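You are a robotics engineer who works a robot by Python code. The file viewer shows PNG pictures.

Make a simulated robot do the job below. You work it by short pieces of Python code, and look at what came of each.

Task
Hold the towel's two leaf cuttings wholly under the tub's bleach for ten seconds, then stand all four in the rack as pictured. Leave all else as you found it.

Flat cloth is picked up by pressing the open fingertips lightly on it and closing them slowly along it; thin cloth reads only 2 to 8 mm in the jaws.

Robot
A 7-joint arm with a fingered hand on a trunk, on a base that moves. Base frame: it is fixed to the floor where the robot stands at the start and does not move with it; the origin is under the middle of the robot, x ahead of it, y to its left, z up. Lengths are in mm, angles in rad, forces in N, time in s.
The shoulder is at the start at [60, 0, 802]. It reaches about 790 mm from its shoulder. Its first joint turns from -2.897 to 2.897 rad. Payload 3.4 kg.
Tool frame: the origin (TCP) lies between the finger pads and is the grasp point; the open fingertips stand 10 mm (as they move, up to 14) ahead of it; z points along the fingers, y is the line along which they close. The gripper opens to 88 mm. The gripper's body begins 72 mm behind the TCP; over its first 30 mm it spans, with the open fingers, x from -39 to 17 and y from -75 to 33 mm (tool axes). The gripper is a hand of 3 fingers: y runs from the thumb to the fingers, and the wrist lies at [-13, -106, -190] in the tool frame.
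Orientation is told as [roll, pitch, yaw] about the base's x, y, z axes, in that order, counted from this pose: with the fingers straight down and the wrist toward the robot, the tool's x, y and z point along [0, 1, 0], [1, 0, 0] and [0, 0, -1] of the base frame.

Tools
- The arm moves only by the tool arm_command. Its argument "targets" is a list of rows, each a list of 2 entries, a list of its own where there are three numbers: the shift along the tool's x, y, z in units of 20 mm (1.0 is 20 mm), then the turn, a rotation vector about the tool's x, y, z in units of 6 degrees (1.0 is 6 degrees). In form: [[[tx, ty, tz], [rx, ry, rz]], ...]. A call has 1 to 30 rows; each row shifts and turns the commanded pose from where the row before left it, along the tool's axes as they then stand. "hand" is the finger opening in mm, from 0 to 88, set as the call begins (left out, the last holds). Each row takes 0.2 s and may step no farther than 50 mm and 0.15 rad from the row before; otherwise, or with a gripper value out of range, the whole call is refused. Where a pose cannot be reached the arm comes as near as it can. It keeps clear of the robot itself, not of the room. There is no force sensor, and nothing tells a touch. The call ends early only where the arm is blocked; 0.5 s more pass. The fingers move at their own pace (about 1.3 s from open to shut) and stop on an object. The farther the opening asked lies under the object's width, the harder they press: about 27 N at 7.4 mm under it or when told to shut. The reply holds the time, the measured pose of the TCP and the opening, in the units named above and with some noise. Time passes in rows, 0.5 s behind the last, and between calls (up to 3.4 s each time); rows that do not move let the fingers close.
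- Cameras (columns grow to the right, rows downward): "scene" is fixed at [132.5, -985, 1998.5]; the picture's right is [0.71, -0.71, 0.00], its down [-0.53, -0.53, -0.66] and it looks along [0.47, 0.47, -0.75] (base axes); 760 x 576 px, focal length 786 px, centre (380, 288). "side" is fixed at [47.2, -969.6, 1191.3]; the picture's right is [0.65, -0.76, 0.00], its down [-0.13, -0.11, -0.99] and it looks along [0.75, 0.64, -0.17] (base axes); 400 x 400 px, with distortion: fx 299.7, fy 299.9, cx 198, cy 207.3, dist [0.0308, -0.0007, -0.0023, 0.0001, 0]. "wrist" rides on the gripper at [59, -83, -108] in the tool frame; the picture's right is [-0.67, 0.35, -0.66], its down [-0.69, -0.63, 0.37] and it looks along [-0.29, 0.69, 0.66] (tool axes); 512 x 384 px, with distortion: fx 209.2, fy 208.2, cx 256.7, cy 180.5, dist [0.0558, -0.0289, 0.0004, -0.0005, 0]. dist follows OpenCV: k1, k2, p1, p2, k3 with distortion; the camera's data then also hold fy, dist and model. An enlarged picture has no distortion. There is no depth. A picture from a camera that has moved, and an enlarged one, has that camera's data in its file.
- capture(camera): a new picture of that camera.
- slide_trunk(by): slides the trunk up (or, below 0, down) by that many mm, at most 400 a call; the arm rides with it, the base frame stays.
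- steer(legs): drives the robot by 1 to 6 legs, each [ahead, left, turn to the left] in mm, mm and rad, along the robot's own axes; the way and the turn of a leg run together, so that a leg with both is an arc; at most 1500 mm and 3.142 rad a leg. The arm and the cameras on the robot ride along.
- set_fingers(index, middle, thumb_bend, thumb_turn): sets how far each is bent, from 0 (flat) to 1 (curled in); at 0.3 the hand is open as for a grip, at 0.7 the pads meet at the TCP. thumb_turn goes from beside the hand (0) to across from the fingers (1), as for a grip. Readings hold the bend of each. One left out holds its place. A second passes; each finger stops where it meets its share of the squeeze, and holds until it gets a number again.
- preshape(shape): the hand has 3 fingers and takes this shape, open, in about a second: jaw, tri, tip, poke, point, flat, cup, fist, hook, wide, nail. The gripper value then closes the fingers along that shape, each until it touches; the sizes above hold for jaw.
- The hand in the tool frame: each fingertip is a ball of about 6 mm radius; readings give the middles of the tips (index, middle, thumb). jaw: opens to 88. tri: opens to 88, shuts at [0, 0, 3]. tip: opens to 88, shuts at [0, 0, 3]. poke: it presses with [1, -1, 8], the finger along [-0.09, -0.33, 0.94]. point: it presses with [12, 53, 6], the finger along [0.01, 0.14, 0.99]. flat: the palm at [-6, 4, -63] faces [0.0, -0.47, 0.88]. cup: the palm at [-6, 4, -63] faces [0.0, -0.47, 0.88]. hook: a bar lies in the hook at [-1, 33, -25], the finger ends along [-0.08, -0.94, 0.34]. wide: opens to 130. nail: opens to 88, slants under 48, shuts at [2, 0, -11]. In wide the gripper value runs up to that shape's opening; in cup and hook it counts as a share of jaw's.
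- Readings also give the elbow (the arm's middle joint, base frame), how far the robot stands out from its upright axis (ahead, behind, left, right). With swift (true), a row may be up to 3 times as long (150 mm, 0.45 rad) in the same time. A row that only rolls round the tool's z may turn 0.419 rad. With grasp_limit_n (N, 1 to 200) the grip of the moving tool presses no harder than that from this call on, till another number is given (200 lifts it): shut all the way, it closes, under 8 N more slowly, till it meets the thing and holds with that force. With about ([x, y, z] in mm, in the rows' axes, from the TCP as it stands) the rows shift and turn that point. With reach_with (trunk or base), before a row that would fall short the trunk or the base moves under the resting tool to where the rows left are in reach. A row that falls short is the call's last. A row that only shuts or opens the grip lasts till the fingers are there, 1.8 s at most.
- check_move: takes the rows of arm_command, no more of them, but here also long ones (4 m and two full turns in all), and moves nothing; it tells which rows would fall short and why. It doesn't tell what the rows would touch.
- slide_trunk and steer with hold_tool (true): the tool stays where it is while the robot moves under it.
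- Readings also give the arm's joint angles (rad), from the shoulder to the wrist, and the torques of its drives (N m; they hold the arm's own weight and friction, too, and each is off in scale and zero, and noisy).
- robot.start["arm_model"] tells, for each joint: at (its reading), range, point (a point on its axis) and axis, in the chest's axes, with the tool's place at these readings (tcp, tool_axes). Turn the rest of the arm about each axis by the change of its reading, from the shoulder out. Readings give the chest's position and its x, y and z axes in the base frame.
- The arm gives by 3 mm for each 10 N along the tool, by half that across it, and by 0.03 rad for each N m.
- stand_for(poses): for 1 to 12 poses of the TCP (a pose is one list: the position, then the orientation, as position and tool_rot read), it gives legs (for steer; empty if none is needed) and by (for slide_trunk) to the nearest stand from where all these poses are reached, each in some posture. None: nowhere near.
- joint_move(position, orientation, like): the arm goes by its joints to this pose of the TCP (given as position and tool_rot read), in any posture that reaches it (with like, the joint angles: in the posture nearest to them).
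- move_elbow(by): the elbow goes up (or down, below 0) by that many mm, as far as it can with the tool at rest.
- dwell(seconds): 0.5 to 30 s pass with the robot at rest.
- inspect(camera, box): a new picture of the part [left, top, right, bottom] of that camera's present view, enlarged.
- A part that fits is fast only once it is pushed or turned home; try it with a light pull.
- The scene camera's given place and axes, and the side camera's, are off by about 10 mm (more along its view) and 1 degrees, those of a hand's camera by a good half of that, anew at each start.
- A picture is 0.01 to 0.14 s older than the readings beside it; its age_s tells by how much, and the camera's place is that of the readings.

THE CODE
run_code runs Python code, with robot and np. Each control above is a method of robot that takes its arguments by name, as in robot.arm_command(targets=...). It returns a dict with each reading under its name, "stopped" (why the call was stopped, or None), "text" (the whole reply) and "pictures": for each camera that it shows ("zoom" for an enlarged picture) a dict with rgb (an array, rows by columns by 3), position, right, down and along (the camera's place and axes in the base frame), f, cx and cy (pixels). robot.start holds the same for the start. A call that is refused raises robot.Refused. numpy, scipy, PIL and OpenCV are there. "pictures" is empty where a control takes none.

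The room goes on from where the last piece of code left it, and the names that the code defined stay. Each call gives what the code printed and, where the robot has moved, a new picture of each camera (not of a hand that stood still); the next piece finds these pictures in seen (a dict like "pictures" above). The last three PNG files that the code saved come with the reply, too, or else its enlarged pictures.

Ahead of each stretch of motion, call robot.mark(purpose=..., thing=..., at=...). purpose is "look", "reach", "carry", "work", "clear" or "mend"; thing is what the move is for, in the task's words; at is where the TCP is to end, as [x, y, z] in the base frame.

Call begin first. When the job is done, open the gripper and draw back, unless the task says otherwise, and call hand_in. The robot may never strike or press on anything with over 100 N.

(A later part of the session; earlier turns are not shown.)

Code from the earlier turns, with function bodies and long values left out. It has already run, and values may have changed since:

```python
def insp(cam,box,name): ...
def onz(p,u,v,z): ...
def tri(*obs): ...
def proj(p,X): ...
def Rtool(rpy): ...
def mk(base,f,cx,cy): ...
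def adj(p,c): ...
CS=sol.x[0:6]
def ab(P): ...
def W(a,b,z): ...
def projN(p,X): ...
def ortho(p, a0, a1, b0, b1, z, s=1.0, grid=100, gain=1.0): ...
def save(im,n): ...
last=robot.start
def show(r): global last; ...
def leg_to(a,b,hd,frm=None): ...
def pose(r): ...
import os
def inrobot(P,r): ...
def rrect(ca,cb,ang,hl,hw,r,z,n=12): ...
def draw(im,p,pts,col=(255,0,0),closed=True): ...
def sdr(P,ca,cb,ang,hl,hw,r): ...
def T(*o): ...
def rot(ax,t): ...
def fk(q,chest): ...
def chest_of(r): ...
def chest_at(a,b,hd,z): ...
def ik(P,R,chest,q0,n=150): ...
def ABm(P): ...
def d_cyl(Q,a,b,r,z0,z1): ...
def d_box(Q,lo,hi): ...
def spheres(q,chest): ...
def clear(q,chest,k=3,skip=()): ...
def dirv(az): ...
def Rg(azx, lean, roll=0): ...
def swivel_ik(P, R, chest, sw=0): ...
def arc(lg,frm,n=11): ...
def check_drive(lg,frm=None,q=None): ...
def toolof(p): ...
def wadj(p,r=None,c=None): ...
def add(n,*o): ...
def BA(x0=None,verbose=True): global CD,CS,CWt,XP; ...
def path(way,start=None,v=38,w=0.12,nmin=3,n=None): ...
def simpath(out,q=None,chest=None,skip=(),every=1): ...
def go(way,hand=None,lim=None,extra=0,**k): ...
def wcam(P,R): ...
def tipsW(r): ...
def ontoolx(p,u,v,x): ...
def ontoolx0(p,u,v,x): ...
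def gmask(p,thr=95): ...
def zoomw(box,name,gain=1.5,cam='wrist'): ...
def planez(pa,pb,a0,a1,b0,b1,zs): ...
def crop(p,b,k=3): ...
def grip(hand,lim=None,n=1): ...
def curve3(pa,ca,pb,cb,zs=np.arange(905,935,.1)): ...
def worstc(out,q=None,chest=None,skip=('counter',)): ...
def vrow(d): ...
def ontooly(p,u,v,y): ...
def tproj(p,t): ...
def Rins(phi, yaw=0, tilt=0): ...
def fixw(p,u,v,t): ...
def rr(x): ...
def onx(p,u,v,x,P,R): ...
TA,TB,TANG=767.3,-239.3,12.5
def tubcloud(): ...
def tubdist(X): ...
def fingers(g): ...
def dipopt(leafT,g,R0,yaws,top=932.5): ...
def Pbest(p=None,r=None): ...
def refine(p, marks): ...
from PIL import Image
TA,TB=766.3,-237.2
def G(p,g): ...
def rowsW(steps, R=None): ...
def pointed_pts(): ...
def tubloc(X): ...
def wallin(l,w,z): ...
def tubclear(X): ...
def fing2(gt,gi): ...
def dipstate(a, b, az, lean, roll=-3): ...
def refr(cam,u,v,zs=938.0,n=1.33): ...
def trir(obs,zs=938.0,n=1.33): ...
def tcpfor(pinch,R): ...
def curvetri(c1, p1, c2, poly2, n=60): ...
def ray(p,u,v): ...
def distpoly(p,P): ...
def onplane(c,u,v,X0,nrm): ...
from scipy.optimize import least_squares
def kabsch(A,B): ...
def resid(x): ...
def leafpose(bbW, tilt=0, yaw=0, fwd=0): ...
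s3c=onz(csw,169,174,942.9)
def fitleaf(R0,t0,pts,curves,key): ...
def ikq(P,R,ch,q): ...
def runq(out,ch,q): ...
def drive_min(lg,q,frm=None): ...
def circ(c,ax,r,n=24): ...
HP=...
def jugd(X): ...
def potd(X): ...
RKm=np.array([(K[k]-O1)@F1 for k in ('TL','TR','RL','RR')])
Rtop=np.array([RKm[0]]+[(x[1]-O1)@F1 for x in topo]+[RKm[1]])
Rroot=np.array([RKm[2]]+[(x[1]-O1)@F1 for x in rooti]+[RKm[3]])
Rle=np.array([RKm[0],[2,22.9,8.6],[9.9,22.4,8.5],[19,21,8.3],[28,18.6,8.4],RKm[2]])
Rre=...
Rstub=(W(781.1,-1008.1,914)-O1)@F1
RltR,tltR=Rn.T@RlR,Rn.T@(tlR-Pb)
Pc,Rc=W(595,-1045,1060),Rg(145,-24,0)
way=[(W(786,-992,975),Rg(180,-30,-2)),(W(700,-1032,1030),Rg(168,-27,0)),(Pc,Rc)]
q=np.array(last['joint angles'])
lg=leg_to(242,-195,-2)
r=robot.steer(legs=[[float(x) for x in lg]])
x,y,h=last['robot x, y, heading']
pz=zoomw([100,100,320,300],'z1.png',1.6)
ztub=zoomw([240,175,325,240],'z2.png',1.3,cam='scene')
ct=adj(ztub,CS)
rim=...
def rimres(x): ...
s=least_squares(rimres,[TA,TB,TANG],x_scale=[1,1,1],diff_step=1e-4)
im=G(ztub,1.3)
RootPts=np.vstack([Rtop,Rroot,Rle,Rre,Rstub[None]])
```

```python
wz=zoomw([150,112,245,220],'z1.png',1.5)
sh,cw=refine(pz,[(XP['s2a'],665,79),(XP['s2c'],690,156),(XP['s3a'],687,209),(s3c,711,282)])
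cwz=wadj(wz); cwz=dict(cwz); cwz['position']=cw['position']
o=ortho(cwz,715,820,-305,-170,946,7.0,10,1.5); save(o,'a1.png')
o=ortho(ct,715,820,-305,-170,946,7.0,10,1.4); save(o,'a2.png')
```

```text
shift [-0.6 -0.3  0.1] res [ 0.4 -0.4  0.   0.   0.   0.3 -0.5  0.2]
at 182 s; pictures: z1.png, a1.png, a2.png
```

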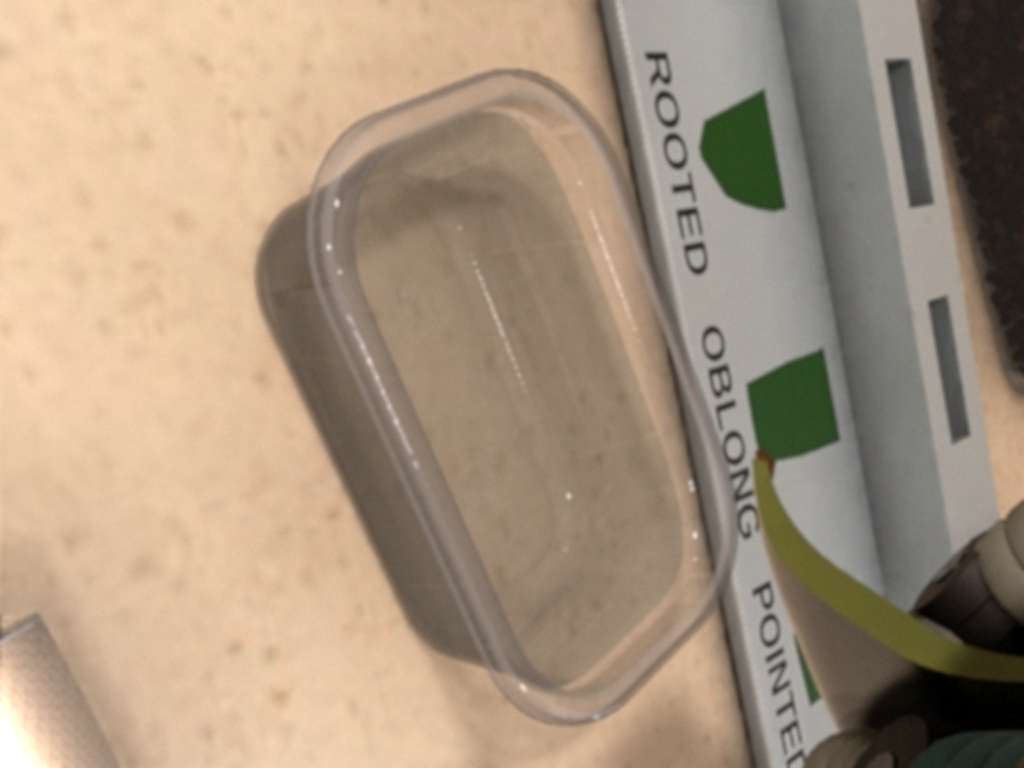

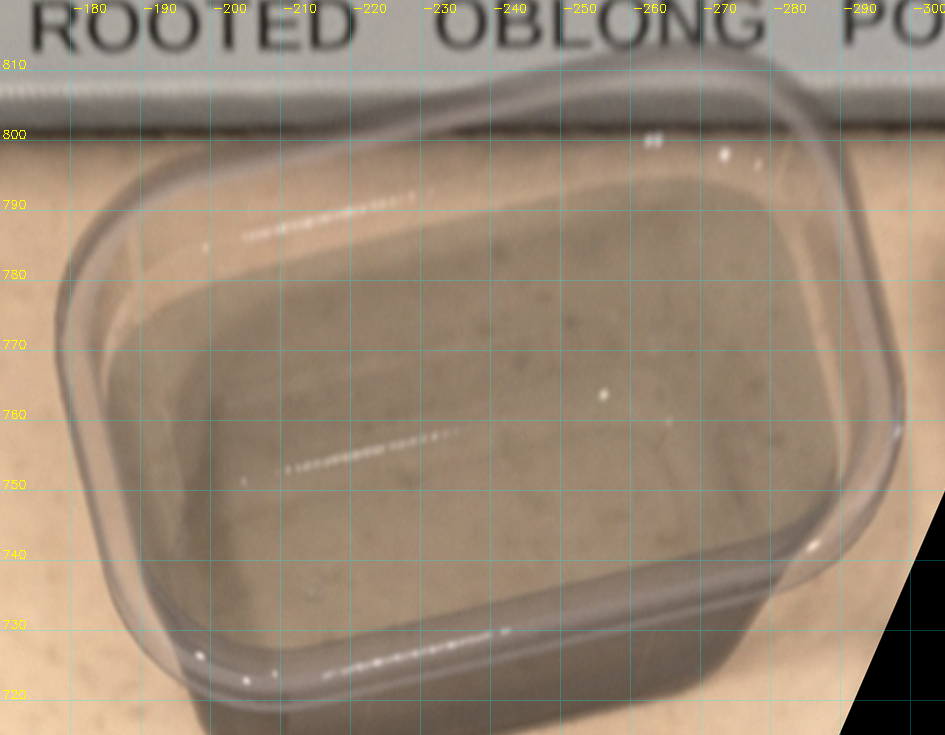

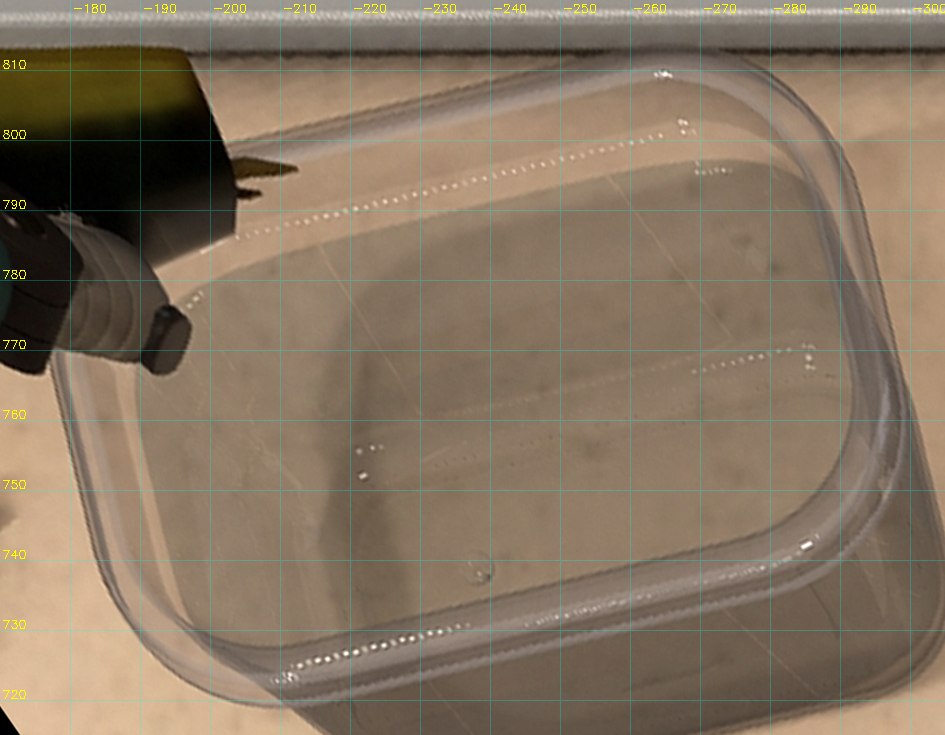

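```python
import inspect as _insp, time
from PIL import Image
ps=robot.capture(camera='scene')['pictures']['scene']
pd=robot.capture(camera='side')['pictures']['side']
rw=robot.capture(camera='wrist'); pw=rw['pictures']['wrist']
Image.fromarray(ps['rgb']).save('s.png'); Image.fromarray(pd['rgb']).resize((800,800)).save('d.png'); Image.fromarray(pw['rgb']).resize((1024,768)).save('w.png')
```

```text
at 182 s; pictures: s.png, d.png, w.png
```

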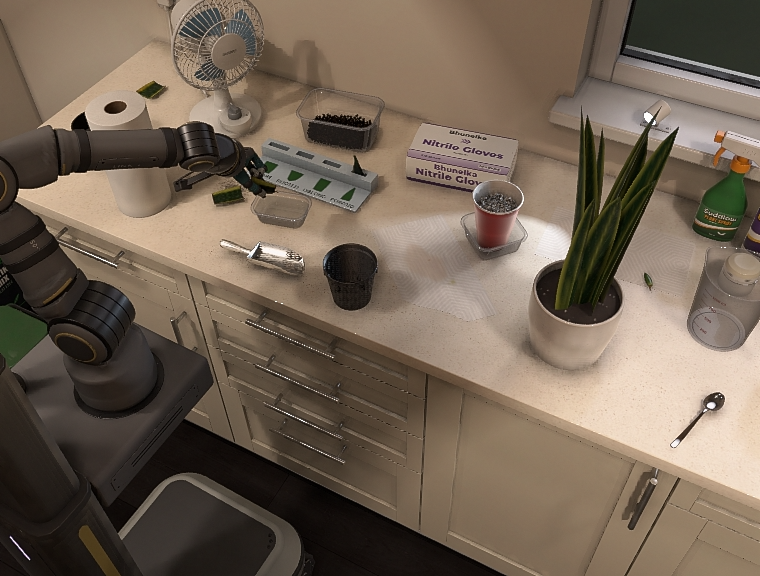

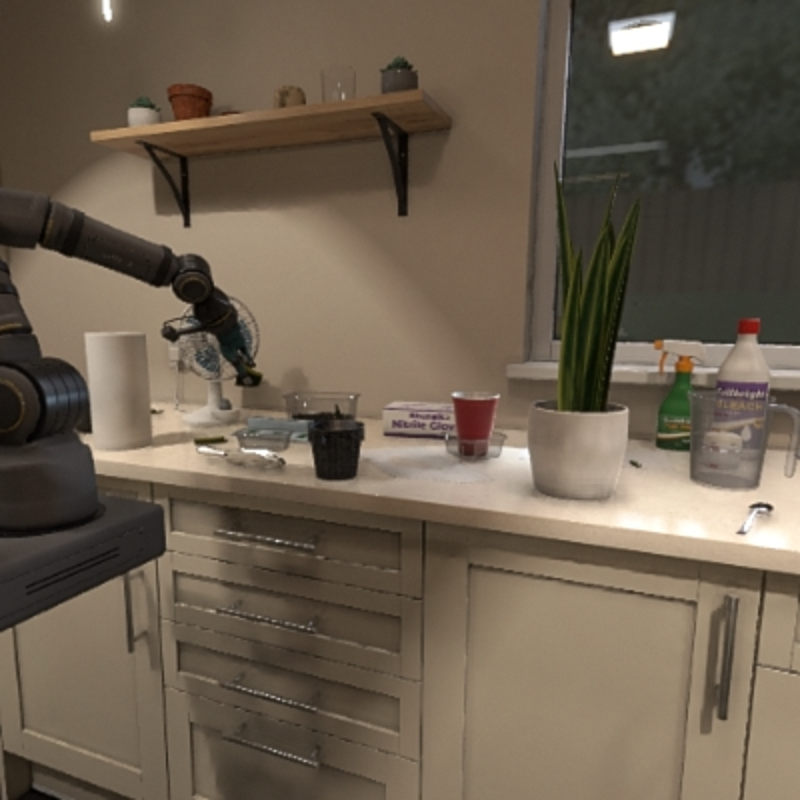

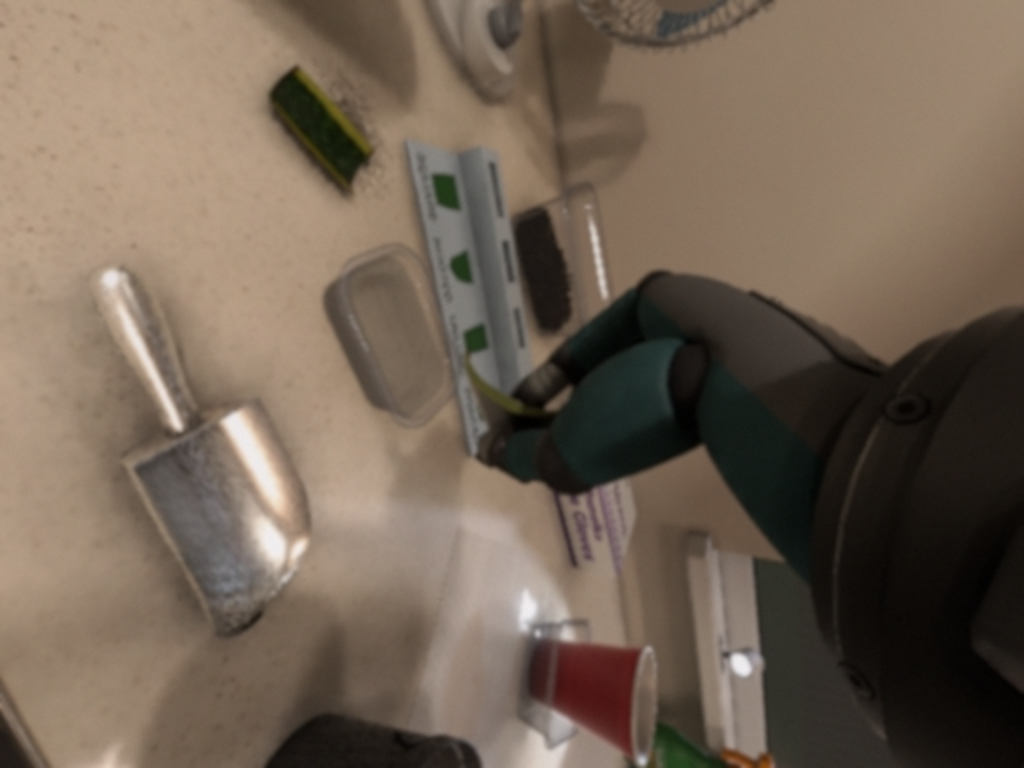

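```python
p0=robot.start['pictures']['scene']
Image.fromarray(p0['rgb']).resize((1520,1152),Image.LANCZOS).save('s0.png')
p0d=robot.start['pictures']['side']
Image.fromarray(p0d['rgb']).resize((1200,1200),Image.LANCZOS).save('d0.png')
print(robot.start.keys()); print(robot.start['text'][:1500])
```

```text
dict_keys(['stopped', 'text', 't', 'position', 'tool_rot', 'finger_gap', 'shape', 'bend', 'fingertips', 'joint angles', 'joint torques', 'elbow', 'trunk travel left (down, up)', 'robot x, y, heading', 'stands out', 'chest position', 'chest axes', 'pictures', 'arm_model'])
t: 0.0
position: [458.1, 78.9, 1060.8]
tool_rot: [0.0, 0.0, 0.0]
finger_gap: 87.5
shape: jaw
bend: [0.3, 0.3, 0.3, 0.97]
fingertips: [[5.4, 49.2, 1.7], [-9.1, 49.5, 3.5], [0.2, -50.3, 1.2]]
joint angles: [-0.15, 0.073, 0.08, 0.951, -0.143, 1.485, 0.194]
joint torques: [-0.39, -8.47, 0.3, -3.96, -0.04, -0.61, 0.06]
elbow: [111.1, 9.2, 1060.7]
trunk travel left (down, up): [-275.0, 315.0]
robot x, y, heading: [1.3, -2.3, -0.004]
stands out: [522.0, 245.0, 241.0, 237.0]
chest position: [-0.6, -0.1, 801.1]
chest axes: [[1.0, 0.0, 0.0004], [0.0, 1.0, -0.0006], [-0.0004, 0.0006, 1.0]]
at 182 s; pictures: s0.png, d0.png
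```

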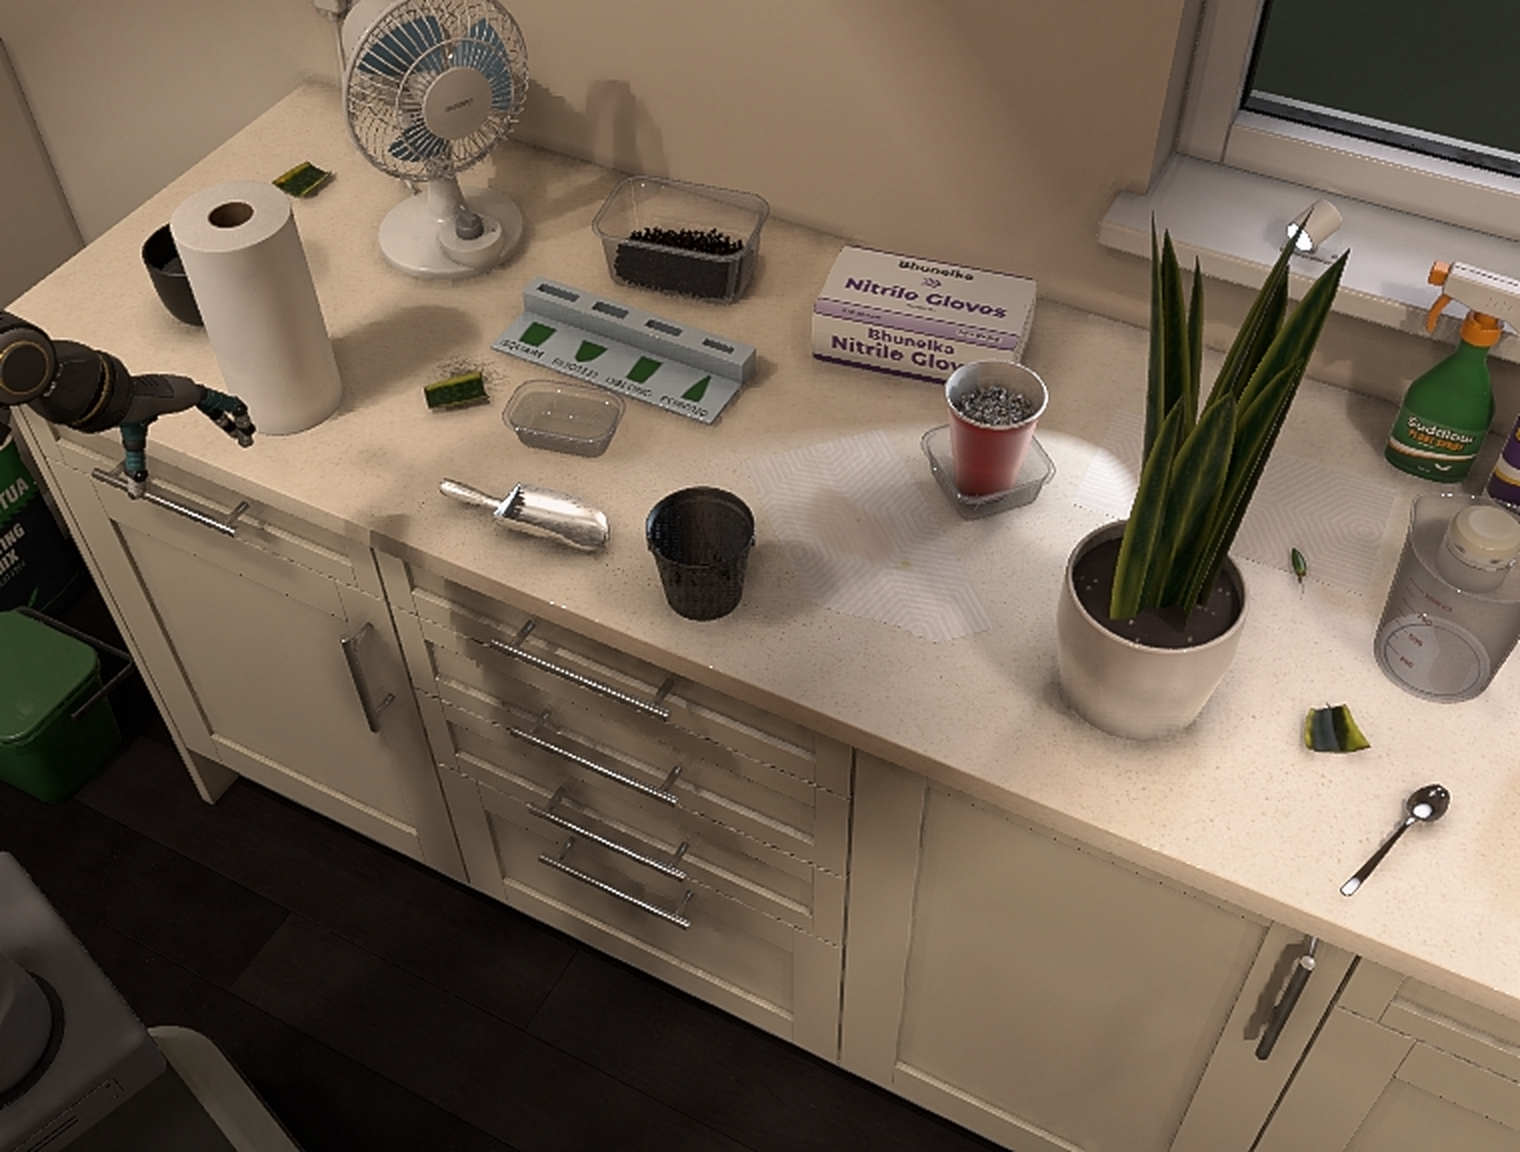

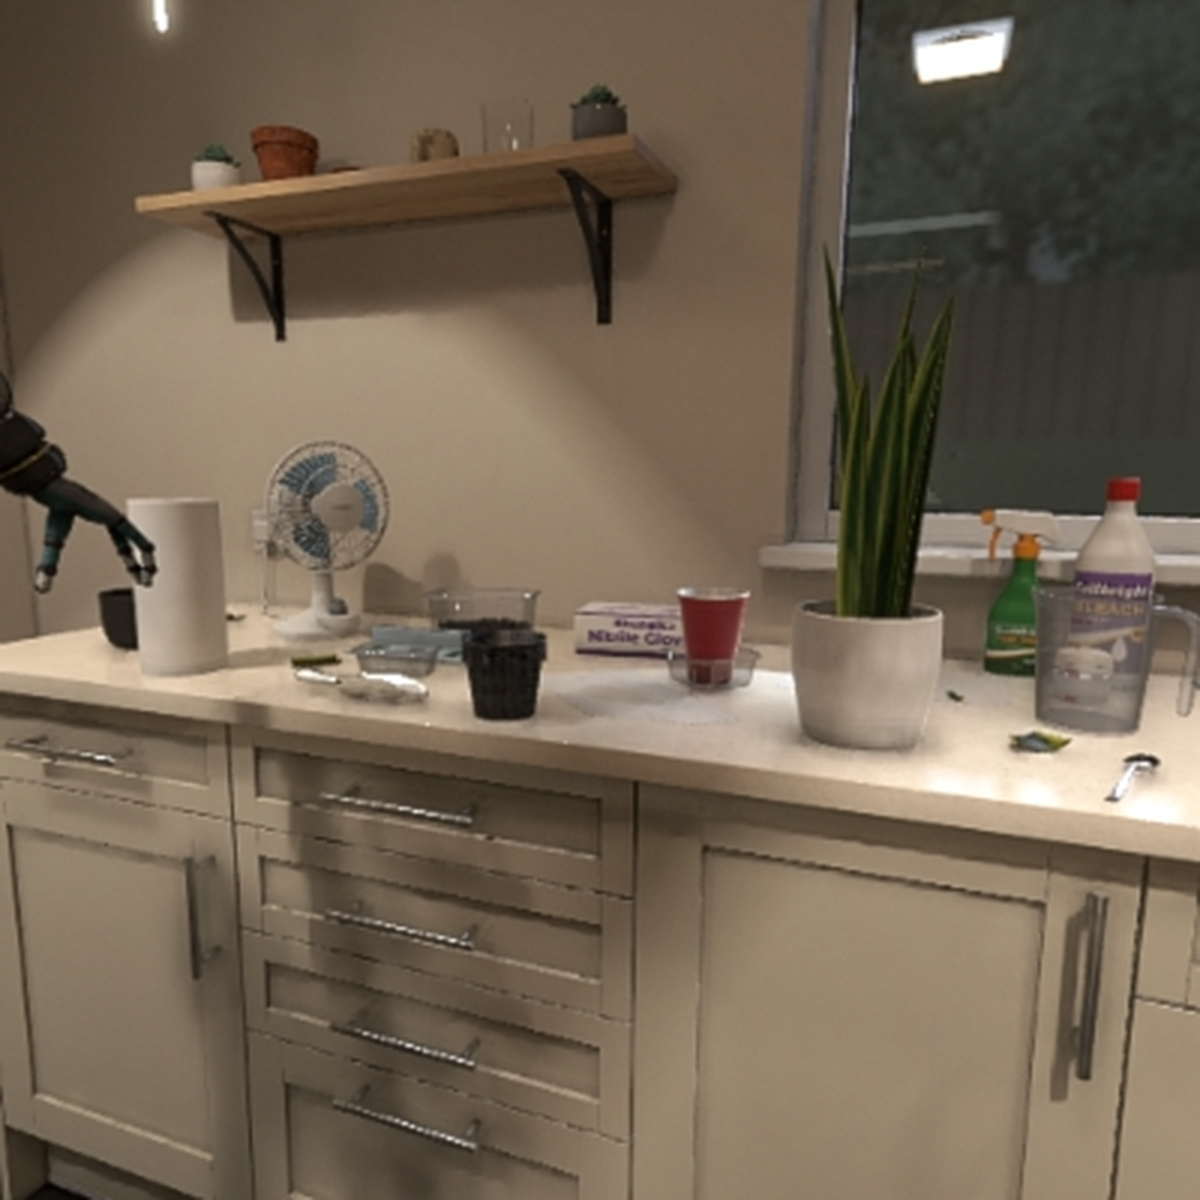

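```python
lst=[]
for k,v in list(globals().items()):
    if isinstance(v,dict):
        if 'rgb' in v and 'position' in v:
            lst.append((k,v['rgb'].shape,np.round(ab(np.array(v['position'])),0)))
        elif 'pictures' in v and isinstance(v['pictures'],dict):
            for kk,vv in v['pictures'].items():
                lst.append((k+'/'+kk,vv['rgb'].shape,np.round(ab(np.array(vv['position'])),0)))
for x in lst:
    if x[2][2]<1500 and x[2][0]>200: print(x)
import os; print(sorted(os.listdir('.')))
```

```text
Traceback (most recent call last):
  File "code181", line 5, in <module>
    lst.append((k,v['rgb'].shape,np.round(ab(np.array(v['position'])),0)))
                  ^^^^^^^^^^^^^^
AttributeError: 'NoneType' object has no attribute 'shape'
at 182 s; pictures: none, as the robot has not moved
```

```python
lst=[]
def _add(k,v):
    if isinstance(v,dict) and v.get('rgb') is not None and 'position' in v:
        lst.append((k,v['rgb'].shape[:2],np.round(ab(np.array(v['position'])),0).tolist()))
for k,v in list(globals().items()):
    if isinstance(v,dict):
        _add(k,v)
        if 'pictures' in v and isinstance(v['pictures'],dict):
            for kk,vv in v['pictures'].items(): _add(k+'/'+kk,vv)
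for x in lst:
    if x[2][2]<1500 and x[2][0]>200: print(x)
import os; print(sorted(os.listdir('.')))
```

```text
('z3', (384, 512), [962.0, -717.0, 1123.0])
('wr', (384, 512), [399.0, 17.0, 1169.0])
('zC', (384, 512), [399.0, 17.0, 1169.0])
('zF', (384, 512), [399.0, 17.0, 1169.0])
('zJ', (384, 512), [470.0, -541.0, 1440.0])
('zK', (384, 512), [470.0, -541.0, 1440.0])
('zL', (384, 512), [470.0, -541.0, 1440.0])
('ca', (768, 1024), [842.0, -296.0, 1115.0])
('cb', (768, 1024), [842.0, -296.0, 1115.0])
('w1a', (384, 512), [465.0, -533.0, 1447.0])
('zP', (384, 512), [697.0, -432.0, 1439.0])
('zQ', (384, 512), [697.0, -432.0, 1439.0])
('z3a', (384, 512), [956.0, -708.0, 1131.0])
('z3b', (384, 512), [962.0, -717.0, 1123.0])
('w4', (384, 512), [930.0, -717.0, 1067.0])
('z4', (768, 1024), [930.0, -717.0, 1067.0])
('z4a', (768, 1024), [918.0, -712.0, 1072.0])
('w5', (384, 512), [897.0, -762.0, 1006.0])
('z5', (768, 1024), [897.0, -762.0, 1006.0])
('z6', (768, 1024), [897.0, -762.0, 1006.0])
('z5a', (768, 1024), [884.0, -763.0, 1012.0])
('z7', (768, 1024), [893.0, -766.0, 954.0])
('z8', (768, 1024), [893.0, -766.0, 955.0])
('z9', (768, 1024), [893.0, -766.0, 955.0])
('z10', (768, 1024), [893.0, -766.0, 954.0])
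('z10a', (768, 1024), [880.0, -766.0, 959.0])
('z7a', (768, 1024), [880.0, -766.0, 959.0])
('z11', (768, 1024), [952.0, -721.0, 1076.0])
('z11a', (768, 1024), [945.0, -713.0, 1085.0])
('w11', (384, 512), [952.0, -721.0, 1076.0])
('z12', (768, 1024), [975.0, -730.0, 1045.0])
('z13', (768, 1024), [974.0, -730.0, 1017.0])
('z14', (768, 1024), [974.0, -730.0, 1017.0])
('z15', (768, 1024), [974.0, -729.0, 1036.0])
('z15a', (768, 1024), [967.0, -721.0, 1044.0])
('z16', (768, 1024), [975.0, -721.0, 1057.0])
('z16a', (768, 1024), [968.0, -713.0, 1066.0])
('z12a', (768, 1024), [967.0, -722.0, 1053.0])
('z13a', (768, 1024), [966.0, -722.0, 1025.0])
('z17', (768, 1024), [991.0, -728.0, 1045.0])
('z17a', (768, 1024), [985.0, -718.0, 1053.0])
('w17', (384, 512), [991.0, -728.0, 1045.0])
('z18', (768, 1024), [990.0, -724.0, 1039.0])
('z19', (768, 1024), [989.0, -724.0, 1043.0])
('z20', (768, 1024), [984.0, -718.0, 1088.0])
('w21', (384, 512), [835.0, -193.0, 1205.0])
('z21', (768, 1024), [835.0, -193.0, 1205.0])
('zt21', (768, 1024), [835.0, -193.0, 1205.0])
('z21a', (768, 1024), [831.0, -182.0, 1211.0])
('zPa', (384, 512), [686.0, -431.0, 1446.0])
('ztip', (768, 1024), [979.0, -709.0, 1095.0])
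('pa', (768, 1024), [831.0, -182.0, 1211.0])
('z22', (768, 1024), [761.0, -292.0, 1029.0])
('z22a', (768, 1024), [749.0, -293.0, 1034.0])
('z23', (768, 1024), [759.0, -290.0, 1038.0])
('z23a', (768, 1024), [747.0, -291.0, 1045.0])
('z24', (768, 1024), [778.0, -180.0, 1005.0])
('z24a', (768, 1024), [767.0, -174.0, 1010.0])
('z25', (768, 1024), [779.0, -179.0, 993.0])
('z26', (768, 1024), [749.0, -243.0, 1006.0])
('z26a', (768, 1024), [737.0, -240.0, 1010.0])
('z27', (768, 1024), [745.0, -241.0, 996.0])
('z27a', (768, 1024), [733.0, -238.0, 1001.0])
('z28', (768, 1024), [745.0, -242.0, 996.0])
('z29', (768, 1024), [747.0, -242.0, 1003.0])
('z29a', (768, 1024), [735.0, -239.0, 1008.0])
('z31', (768, 1024), [768.0, -407.0, 1037.0])
('z31a', (768, 1024), [767.0, -418.0, 1044.0])
('z31c', (768, 1024), [767.0, -418.0, 1043.0])
('z32', (768, 1024), [768.0, -410.0, 1024.0])
('z33', (768, 1024), [780.0, -408.0, 1032.0])
('z34', (768, 1024), [779.0, -409.0, 1032.0])
('z35', (768, 1024), [764.0, -415.0, 1032.0])
('z36', (768, 1024), [755.0, -236.0, 1039.0])
('z36a', (768, 1024), [745.0, -232.0, 1045.0])
('z36c', (768, 1024), [745.0, -230.0, 1045.0])
('pw', (384, 512), [569.0, -212.0, 1134.0])
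('pz', (768, 1024), [569.0, -212.0, 1134.0])
('pw2', (768, 1024), [755.0, -236.0, 1039.0])
('cw', (768, 1024), [557.0, -213.0, 1140.0])
('pz2', (768, 1024), [743.0, -249.0, 1022.0])
('pz3', (768, 1024), [690.0, -171.0, 1025.0])
('pz4', (768, 1024), [690.0, -176.0, 1046.0])
('za', (768, 1024), [853.0, -297.0, 1107.0])
('zb', (768, 1024), [853.0, -297.0, 1107.0])
('zz', (768, 1024), [831.0, -306.0, 1091.0])
('wo', (768, 1024), [627.0, -224.0, 1179.0])
('wz', (768, 1024), [569.0, -212.0, 1134.0])
('cwz', (768, 1024), [557.0, -213.0, 1140.0])
('rw/wrist', (384, 512), [569.0, -212.0, 1134.0])
['.link', '.mark', '.new', '.shown', 'a1.png', 'a2.png', 'a3.png', 'd.png', 'd0.png', 'now.json', 'o1.png', 'pics', 'printed.txt', 's.png', 's0.png', 'w.png', 'z1.png', 'z2.png', 'z3.png']
at 182 s; pictures: none, as the robot has not moved
```

```python
for n,f in (('w1a','a1.png'),('zP','a2.png'),('z3','a3.png')):
    Image.fromarray(globals()[n]['rgb']).resize((1280,960),Image.LANCZOS).save(f)
```

```text
at 182 s; pictures: a1.png, a2.png, a3.png
```

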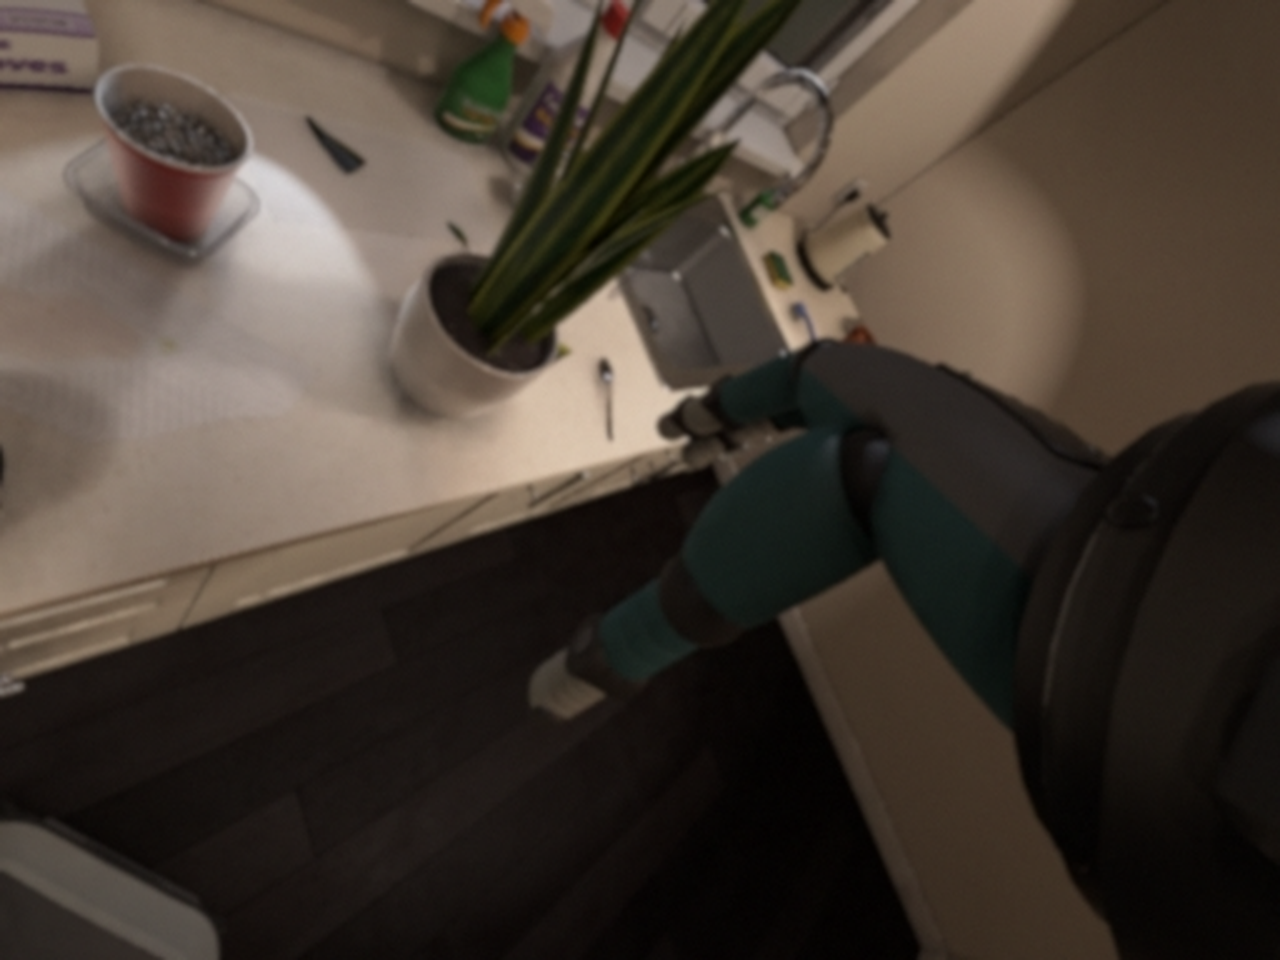

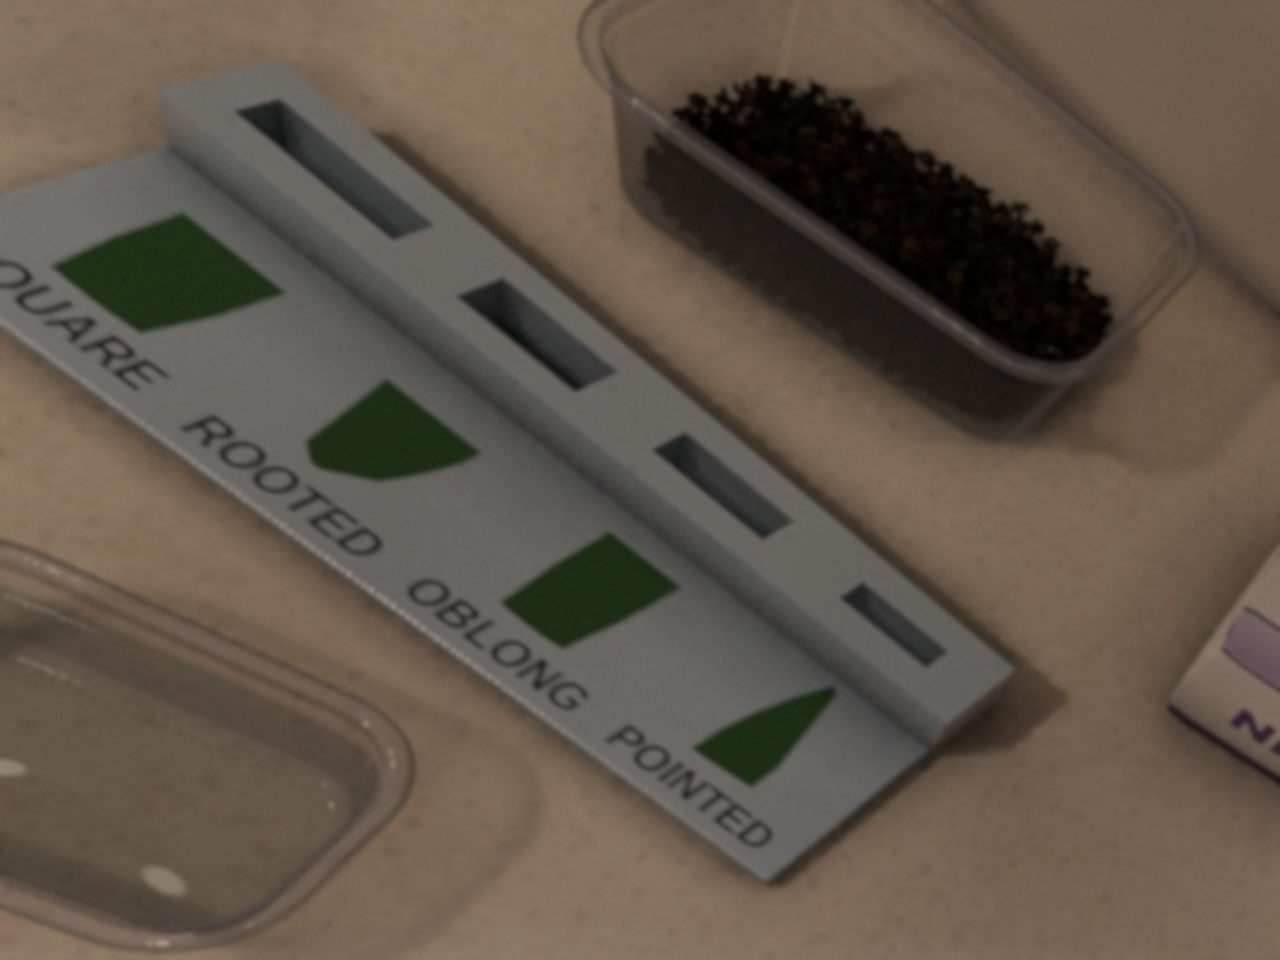

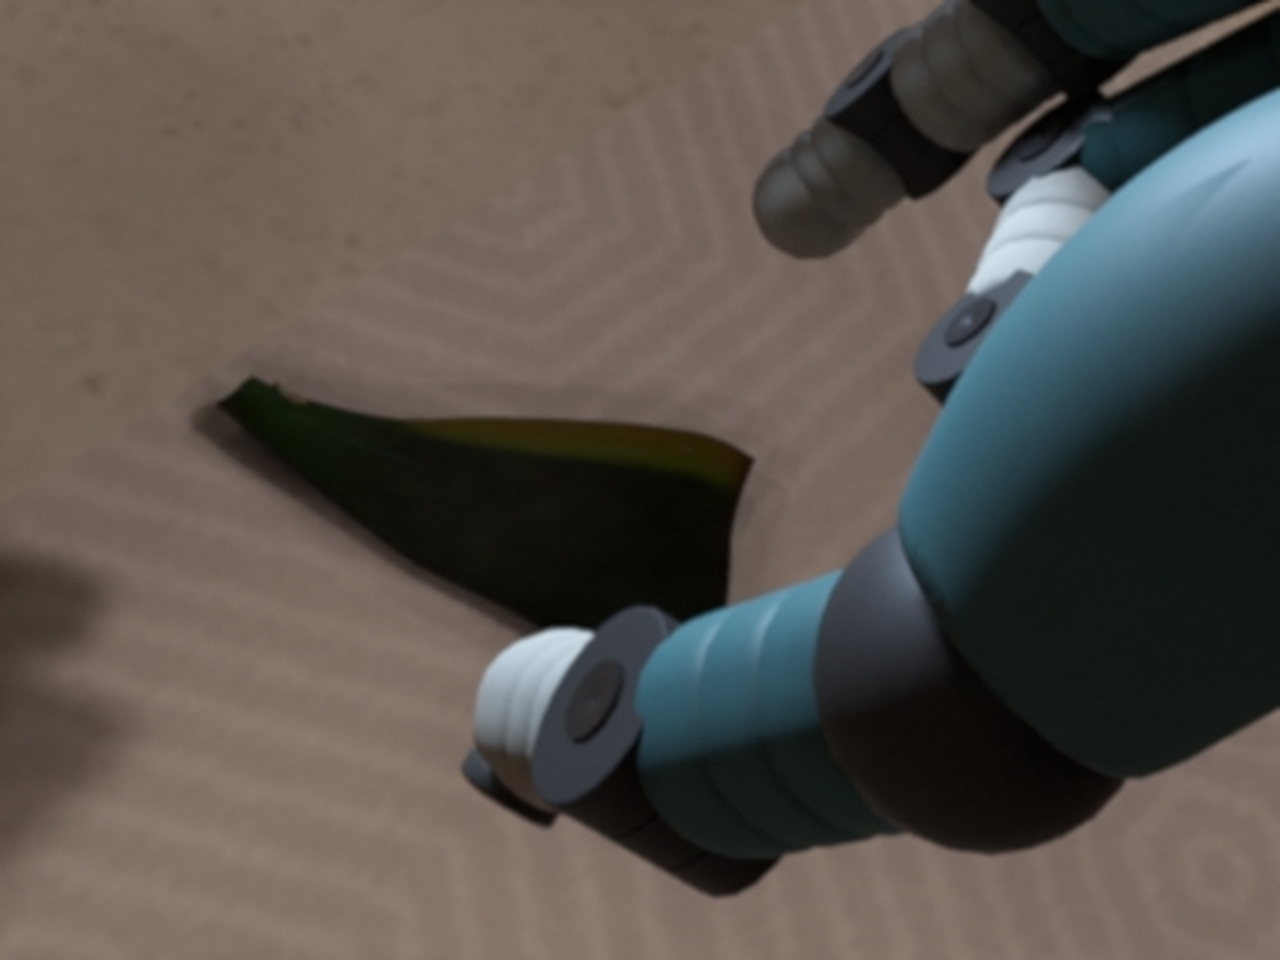

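```python
import dis
TA,TB,TANG=766.3,-238.0,13.0
f=fingers(4.3); print(type(f), len(f)); 
print(np.round(f,1) if isinstance(f,np.ndarray) else f)
print(fing2(2,2) if True else '')
print(tubloc(W(766.3,-238+10,930)), tubloc(W(776.3,-238,930)))
print(tubclear(W(766.3,-238,930)), tubclear(W(766.3+28,-238,930)), tubclear(W(766.3+28,-238,960)),tubclear(W(766.3+45,-238,930)))
print(HP.shape)
```

```text
<class 'numpy.ndarray'> 50
[[  0.   -8.2   2.5   6.6]
 [  0.   -9.8  -0.4   6.7]
 [  0.  -11.4  -3.3   6.8]
 [  0.  -13.   -6.2   6.9]
 [  0.  -14.6  -9.1   7. ]
 [  0.  -16.2 -11.9   7.1]
 [  0.  -17.9 -14.8   7.2]
 [  0.  -17.9 -14.8   7.2]
 [  0.  -19.4 -19.7   7.2]
 [  0.  -20.9 -24.6   7.3]
 [  0.  -22.4 -29.4   7.4]
 [  0.  -23.9 -34.3   7.4]
 [  0.  -25.4 -39.1   7.4]
 [  0.  -26.9 -44.    7.5]
 [  0.  -26.9 -44.    9. ]
 [  0.  -26.4 -48.7   9.8]
 [  0.  -25.9 -53.3  10.7]
 [  0.  -25.4 -58.   11.5]
 [  0.  -25.  -62.7  12.3]
 [  0.  -24.5 -67.3  13.2]
 [  0.  -24.  -72.   14. ]
 [  0.    8.2   3.3   6. ]
 [  0.3   9.    0.9   6.2]
 [  0.7   9.8  -1.4   6.3]
 [  1.   10.6  -3.8   6.4]
 [  1.3  11.4  -6.1   6.6]
 [  1.7  12.2  -8.4   6.8]
 [  2.   13.  -10.8   6.9]
 [  2.   13.  -10.8   6.5]
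 [  2.3  14.3 -13.5   6.6]
 [  2.7  15.7 -16.2   6.8]
 [  3.   17.  -18.9   6.9]
 [  3.3  18.3 -21.6   7. ]
 [  3.7  19.6 -24.3   7.2]
 [  4.   21.  -27.    7.3]
 [  4.   21.  -27.    7.3]
 [  5.   21.6 -33.3   7.3]
 [  6.   22.3 -39.7   7.4]
 [  7.   23.  -46.    7.4]
 [  8.   23.7 -52.3   7.4]
 [  9.   24.3 -58.7   7.5]
 [ 10.   25.  -65.    7.5]
 [ -8.4  23.  -25.6   7.5]
 [ -8.2  18.9 -26.4   7.4]
 [ -8.1  14.7 -27.3   7.3]
 [ -7.9  10.6 -28.2   7.2]
 [ -7.7   6.5 -29.    7.1]
 [ -7.6   2.3 -29.8   7. ]
 [ -7.4  -1.8 -30.7   6.9]
 [  0.  -12.9   6.9   2.2]]
[[  0.   -7.    2.5   6.6]
 [  0.   -8.6  -0.4   6.7]
 [  0.  -10.2  -3.3   6.8]
 [  0.  -11.8  -6.1   6.9]
 [  0.  -13.4  -9.    7. ]
 [  0.  -15.  -11.9   7.1]
 [  0.  -16.6 -14.8   7.2]
 [  0.  -16.6 -14.8   7.2]
 [  0.  -18.2 -19.6   7.2]
 [  0.  -19.8 -24.5   7.3]
 [  0.  -21.4 -29.4   7.3]
 [  0.  -23.  -34.3   7.4]
 [  0.  -24.6 -39.1   7.5]
 [  0.  -26.1 -44.    7.5]
 [  0.  -26.1 -44.    9. ]
 [  0.  -25.8 -48.7   9.8]
 [  0.  -25.4 -53.3  10.7]
 [  0.  -25.1 -58.   11.5]
 [  0.  -24.7 -62.7  12.3]
 [  0.  -24.4 -67.3  13.2]
 [  0.  -24.  -72.   14. ]
 [  0.    7.    3.3   6. ]
 [  0.3   7.9   0.9   6.2]
 [  0.7   8.7  -1.4   6.3]
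 [  1.    9.6  -3.8   6.5]
 [  1.3  10.5  -6.1   6.6]
 [  1.7  11.3  -8.4   6.8]
 [  2.   12.2 -10.8   6.9]
 [  2.   12.2 -10.8   6.5]
 [  2.3  13.5 -13.5   6.6]
 [  2.7  14.8 -16.2   6.8]
 [  3.   16.1 -18.9   6.9]
 [  3.3  17.3 -21.6   7. ]
 [  3.7  18.6 -24.3   7.2]
 [  4.   19.9 -27.    7.3]
 [  4.   19.9 -27.    7.3]
 [  5.   20.8 -33.3   7.3]
 [  6.   21.6 -39.7   7.4]
 [  7.   22.5 -46.    7.4]
 [  8.   23.3 -52.3   7.4]
 [  9.   24.2 -58.7   7.5]
 [ 10.   25.  -65.    7.5]
 [ -8.4  23.  -25.6   7.5]
 [ -8.2  18.9 -26.5   7.4]
 [ -8.1  14.7 -27.3   7.3]
 [ -7.9  10.6 -28.1   7.2]
 [ -7.7   6.5 -29.    7.1]
 [ -7.6   2.3 -29.9   7. ]
 [ -7.4  -1.8 -30.7   6.9]
 [  0.  -11.8   6.9   2.2]]
[[  9.7  -2.2 930. ]] [[ -2.2  -9.7 930. ]]
[29.2] [2.6] [15.3] [-13.6]
(130, 3)
at 182 s; pictures: none, as the robot has not moved
```

```python
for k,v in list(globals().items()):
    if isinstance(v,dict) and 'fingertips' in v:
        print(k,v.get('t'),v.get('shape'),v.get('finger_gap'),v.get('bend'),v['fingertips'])
for n in ['Rtop','Rtopi','Rroot','Rle','Rre','Rstub']: print(n,np.round(globals()[n],1).tolist())
print(np.round(RltR,3),np.round(tltR,1))
for g in (4,16,30,44): 
    f=fingers(g); print(g, np.round(f[[0,6,13,20,21,27,34,41]],1).tolist())
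print(os.listdir('pics')[:10],len(os.listdir('pics')))
```

```text
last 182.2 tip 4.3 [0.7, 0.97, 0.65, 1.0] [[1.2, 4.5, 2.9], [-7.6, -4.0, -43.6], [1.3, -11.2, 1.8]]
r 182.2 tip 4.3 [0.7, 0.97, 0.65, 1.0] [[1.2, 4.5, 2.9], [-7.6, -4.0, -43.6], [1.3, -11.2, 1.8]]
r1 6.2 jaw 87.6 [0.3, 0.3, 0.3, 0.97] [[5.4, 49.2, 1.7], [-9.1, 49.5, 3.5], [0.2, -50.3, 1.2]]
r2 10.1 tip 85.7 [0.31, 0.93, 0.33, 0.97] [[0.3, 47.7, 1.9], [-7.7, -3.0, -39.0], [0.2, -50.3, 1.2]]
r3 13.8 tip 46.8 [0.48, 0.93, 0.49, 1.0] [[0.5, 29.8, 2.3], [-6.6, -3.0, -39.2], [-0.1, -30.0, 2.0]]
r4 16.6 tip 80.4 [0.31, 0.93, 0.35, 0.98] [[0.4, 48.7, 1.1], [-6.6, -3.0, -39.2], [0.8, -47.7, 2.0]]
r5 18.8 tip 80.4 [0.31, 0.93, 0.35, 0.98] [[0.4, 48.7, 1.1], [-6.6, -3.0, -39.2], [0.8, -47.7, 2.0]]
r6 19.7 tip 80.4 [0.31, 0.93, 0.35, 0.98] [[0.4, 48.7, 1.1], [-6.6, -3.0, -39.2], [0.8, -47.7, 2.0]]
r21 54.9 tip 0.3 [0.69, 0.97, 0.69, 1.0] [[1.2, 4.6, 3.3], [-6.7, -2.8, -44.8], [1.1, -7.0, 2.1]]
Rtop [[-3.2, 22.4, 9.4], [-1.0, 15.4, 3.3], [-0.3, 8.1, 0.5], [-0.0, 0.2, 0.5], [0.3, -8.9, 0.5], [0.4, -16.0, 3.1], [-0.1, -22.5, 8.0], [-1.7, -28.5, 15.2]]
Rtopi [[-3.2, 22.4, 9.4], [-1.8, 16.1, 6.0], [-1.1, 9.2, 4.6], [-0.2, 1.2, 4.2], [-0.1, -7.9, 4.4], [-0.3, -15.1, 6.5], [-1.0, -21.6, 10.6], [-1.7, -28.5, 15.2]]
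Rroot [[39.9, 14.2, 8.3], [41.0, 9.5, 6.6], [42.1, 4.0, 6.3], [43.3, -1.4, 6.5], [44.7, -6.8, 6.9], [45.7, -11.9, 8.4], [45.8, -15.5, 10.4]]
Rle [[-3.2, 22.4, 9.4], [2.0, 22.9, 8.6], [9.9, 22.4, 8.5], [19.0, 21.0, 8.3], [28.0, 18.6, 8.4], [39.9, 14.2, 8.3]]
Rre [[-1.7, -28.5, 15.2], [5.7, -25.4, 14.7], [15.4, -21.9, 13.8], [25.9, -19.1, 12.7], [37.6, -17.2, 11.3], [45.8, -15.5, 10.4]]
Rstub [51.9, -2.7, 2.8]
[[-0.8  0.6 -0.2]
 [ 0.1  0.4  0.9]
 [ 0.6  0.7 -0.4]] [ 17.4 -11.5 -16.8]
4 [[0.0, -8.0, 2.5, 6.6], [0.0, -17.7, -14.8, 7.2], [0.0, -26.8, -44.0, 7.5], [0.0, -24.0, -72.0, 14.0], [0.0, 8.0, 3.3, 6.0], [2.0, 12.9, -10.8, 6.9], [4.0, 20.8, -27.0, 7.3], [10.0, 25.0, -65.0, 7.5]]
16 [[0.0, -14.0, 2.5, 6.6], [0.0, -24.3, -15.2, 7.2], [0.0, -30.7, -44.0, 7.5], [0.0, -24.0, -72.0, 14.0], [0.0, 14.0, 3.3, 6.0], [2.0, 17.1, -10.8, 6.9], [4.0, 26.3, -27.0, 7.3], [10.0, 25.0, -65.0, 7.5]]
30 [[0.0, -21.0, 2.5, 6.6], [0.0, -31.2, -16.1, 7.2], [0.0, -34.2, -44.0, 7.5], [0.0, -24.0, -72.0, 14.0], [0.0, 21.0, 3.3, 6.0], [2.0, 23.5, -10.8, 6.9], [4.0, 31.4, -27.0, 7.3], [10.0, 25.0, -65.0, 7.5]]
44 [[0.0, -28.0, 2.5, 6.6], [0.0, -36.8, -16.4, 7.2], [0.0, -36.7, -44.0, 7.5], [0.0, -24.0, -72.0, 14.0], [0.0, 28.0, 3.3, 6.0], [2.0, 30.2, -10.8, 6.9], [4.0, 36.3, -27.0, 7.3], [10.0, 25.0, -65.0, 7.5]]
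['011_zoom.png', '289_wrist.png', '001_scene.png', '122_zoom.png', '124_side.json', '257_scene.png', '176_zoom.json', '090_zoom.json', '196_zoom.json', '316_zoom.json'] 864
at 182 s; pictures: none, as the robot has not moved
```

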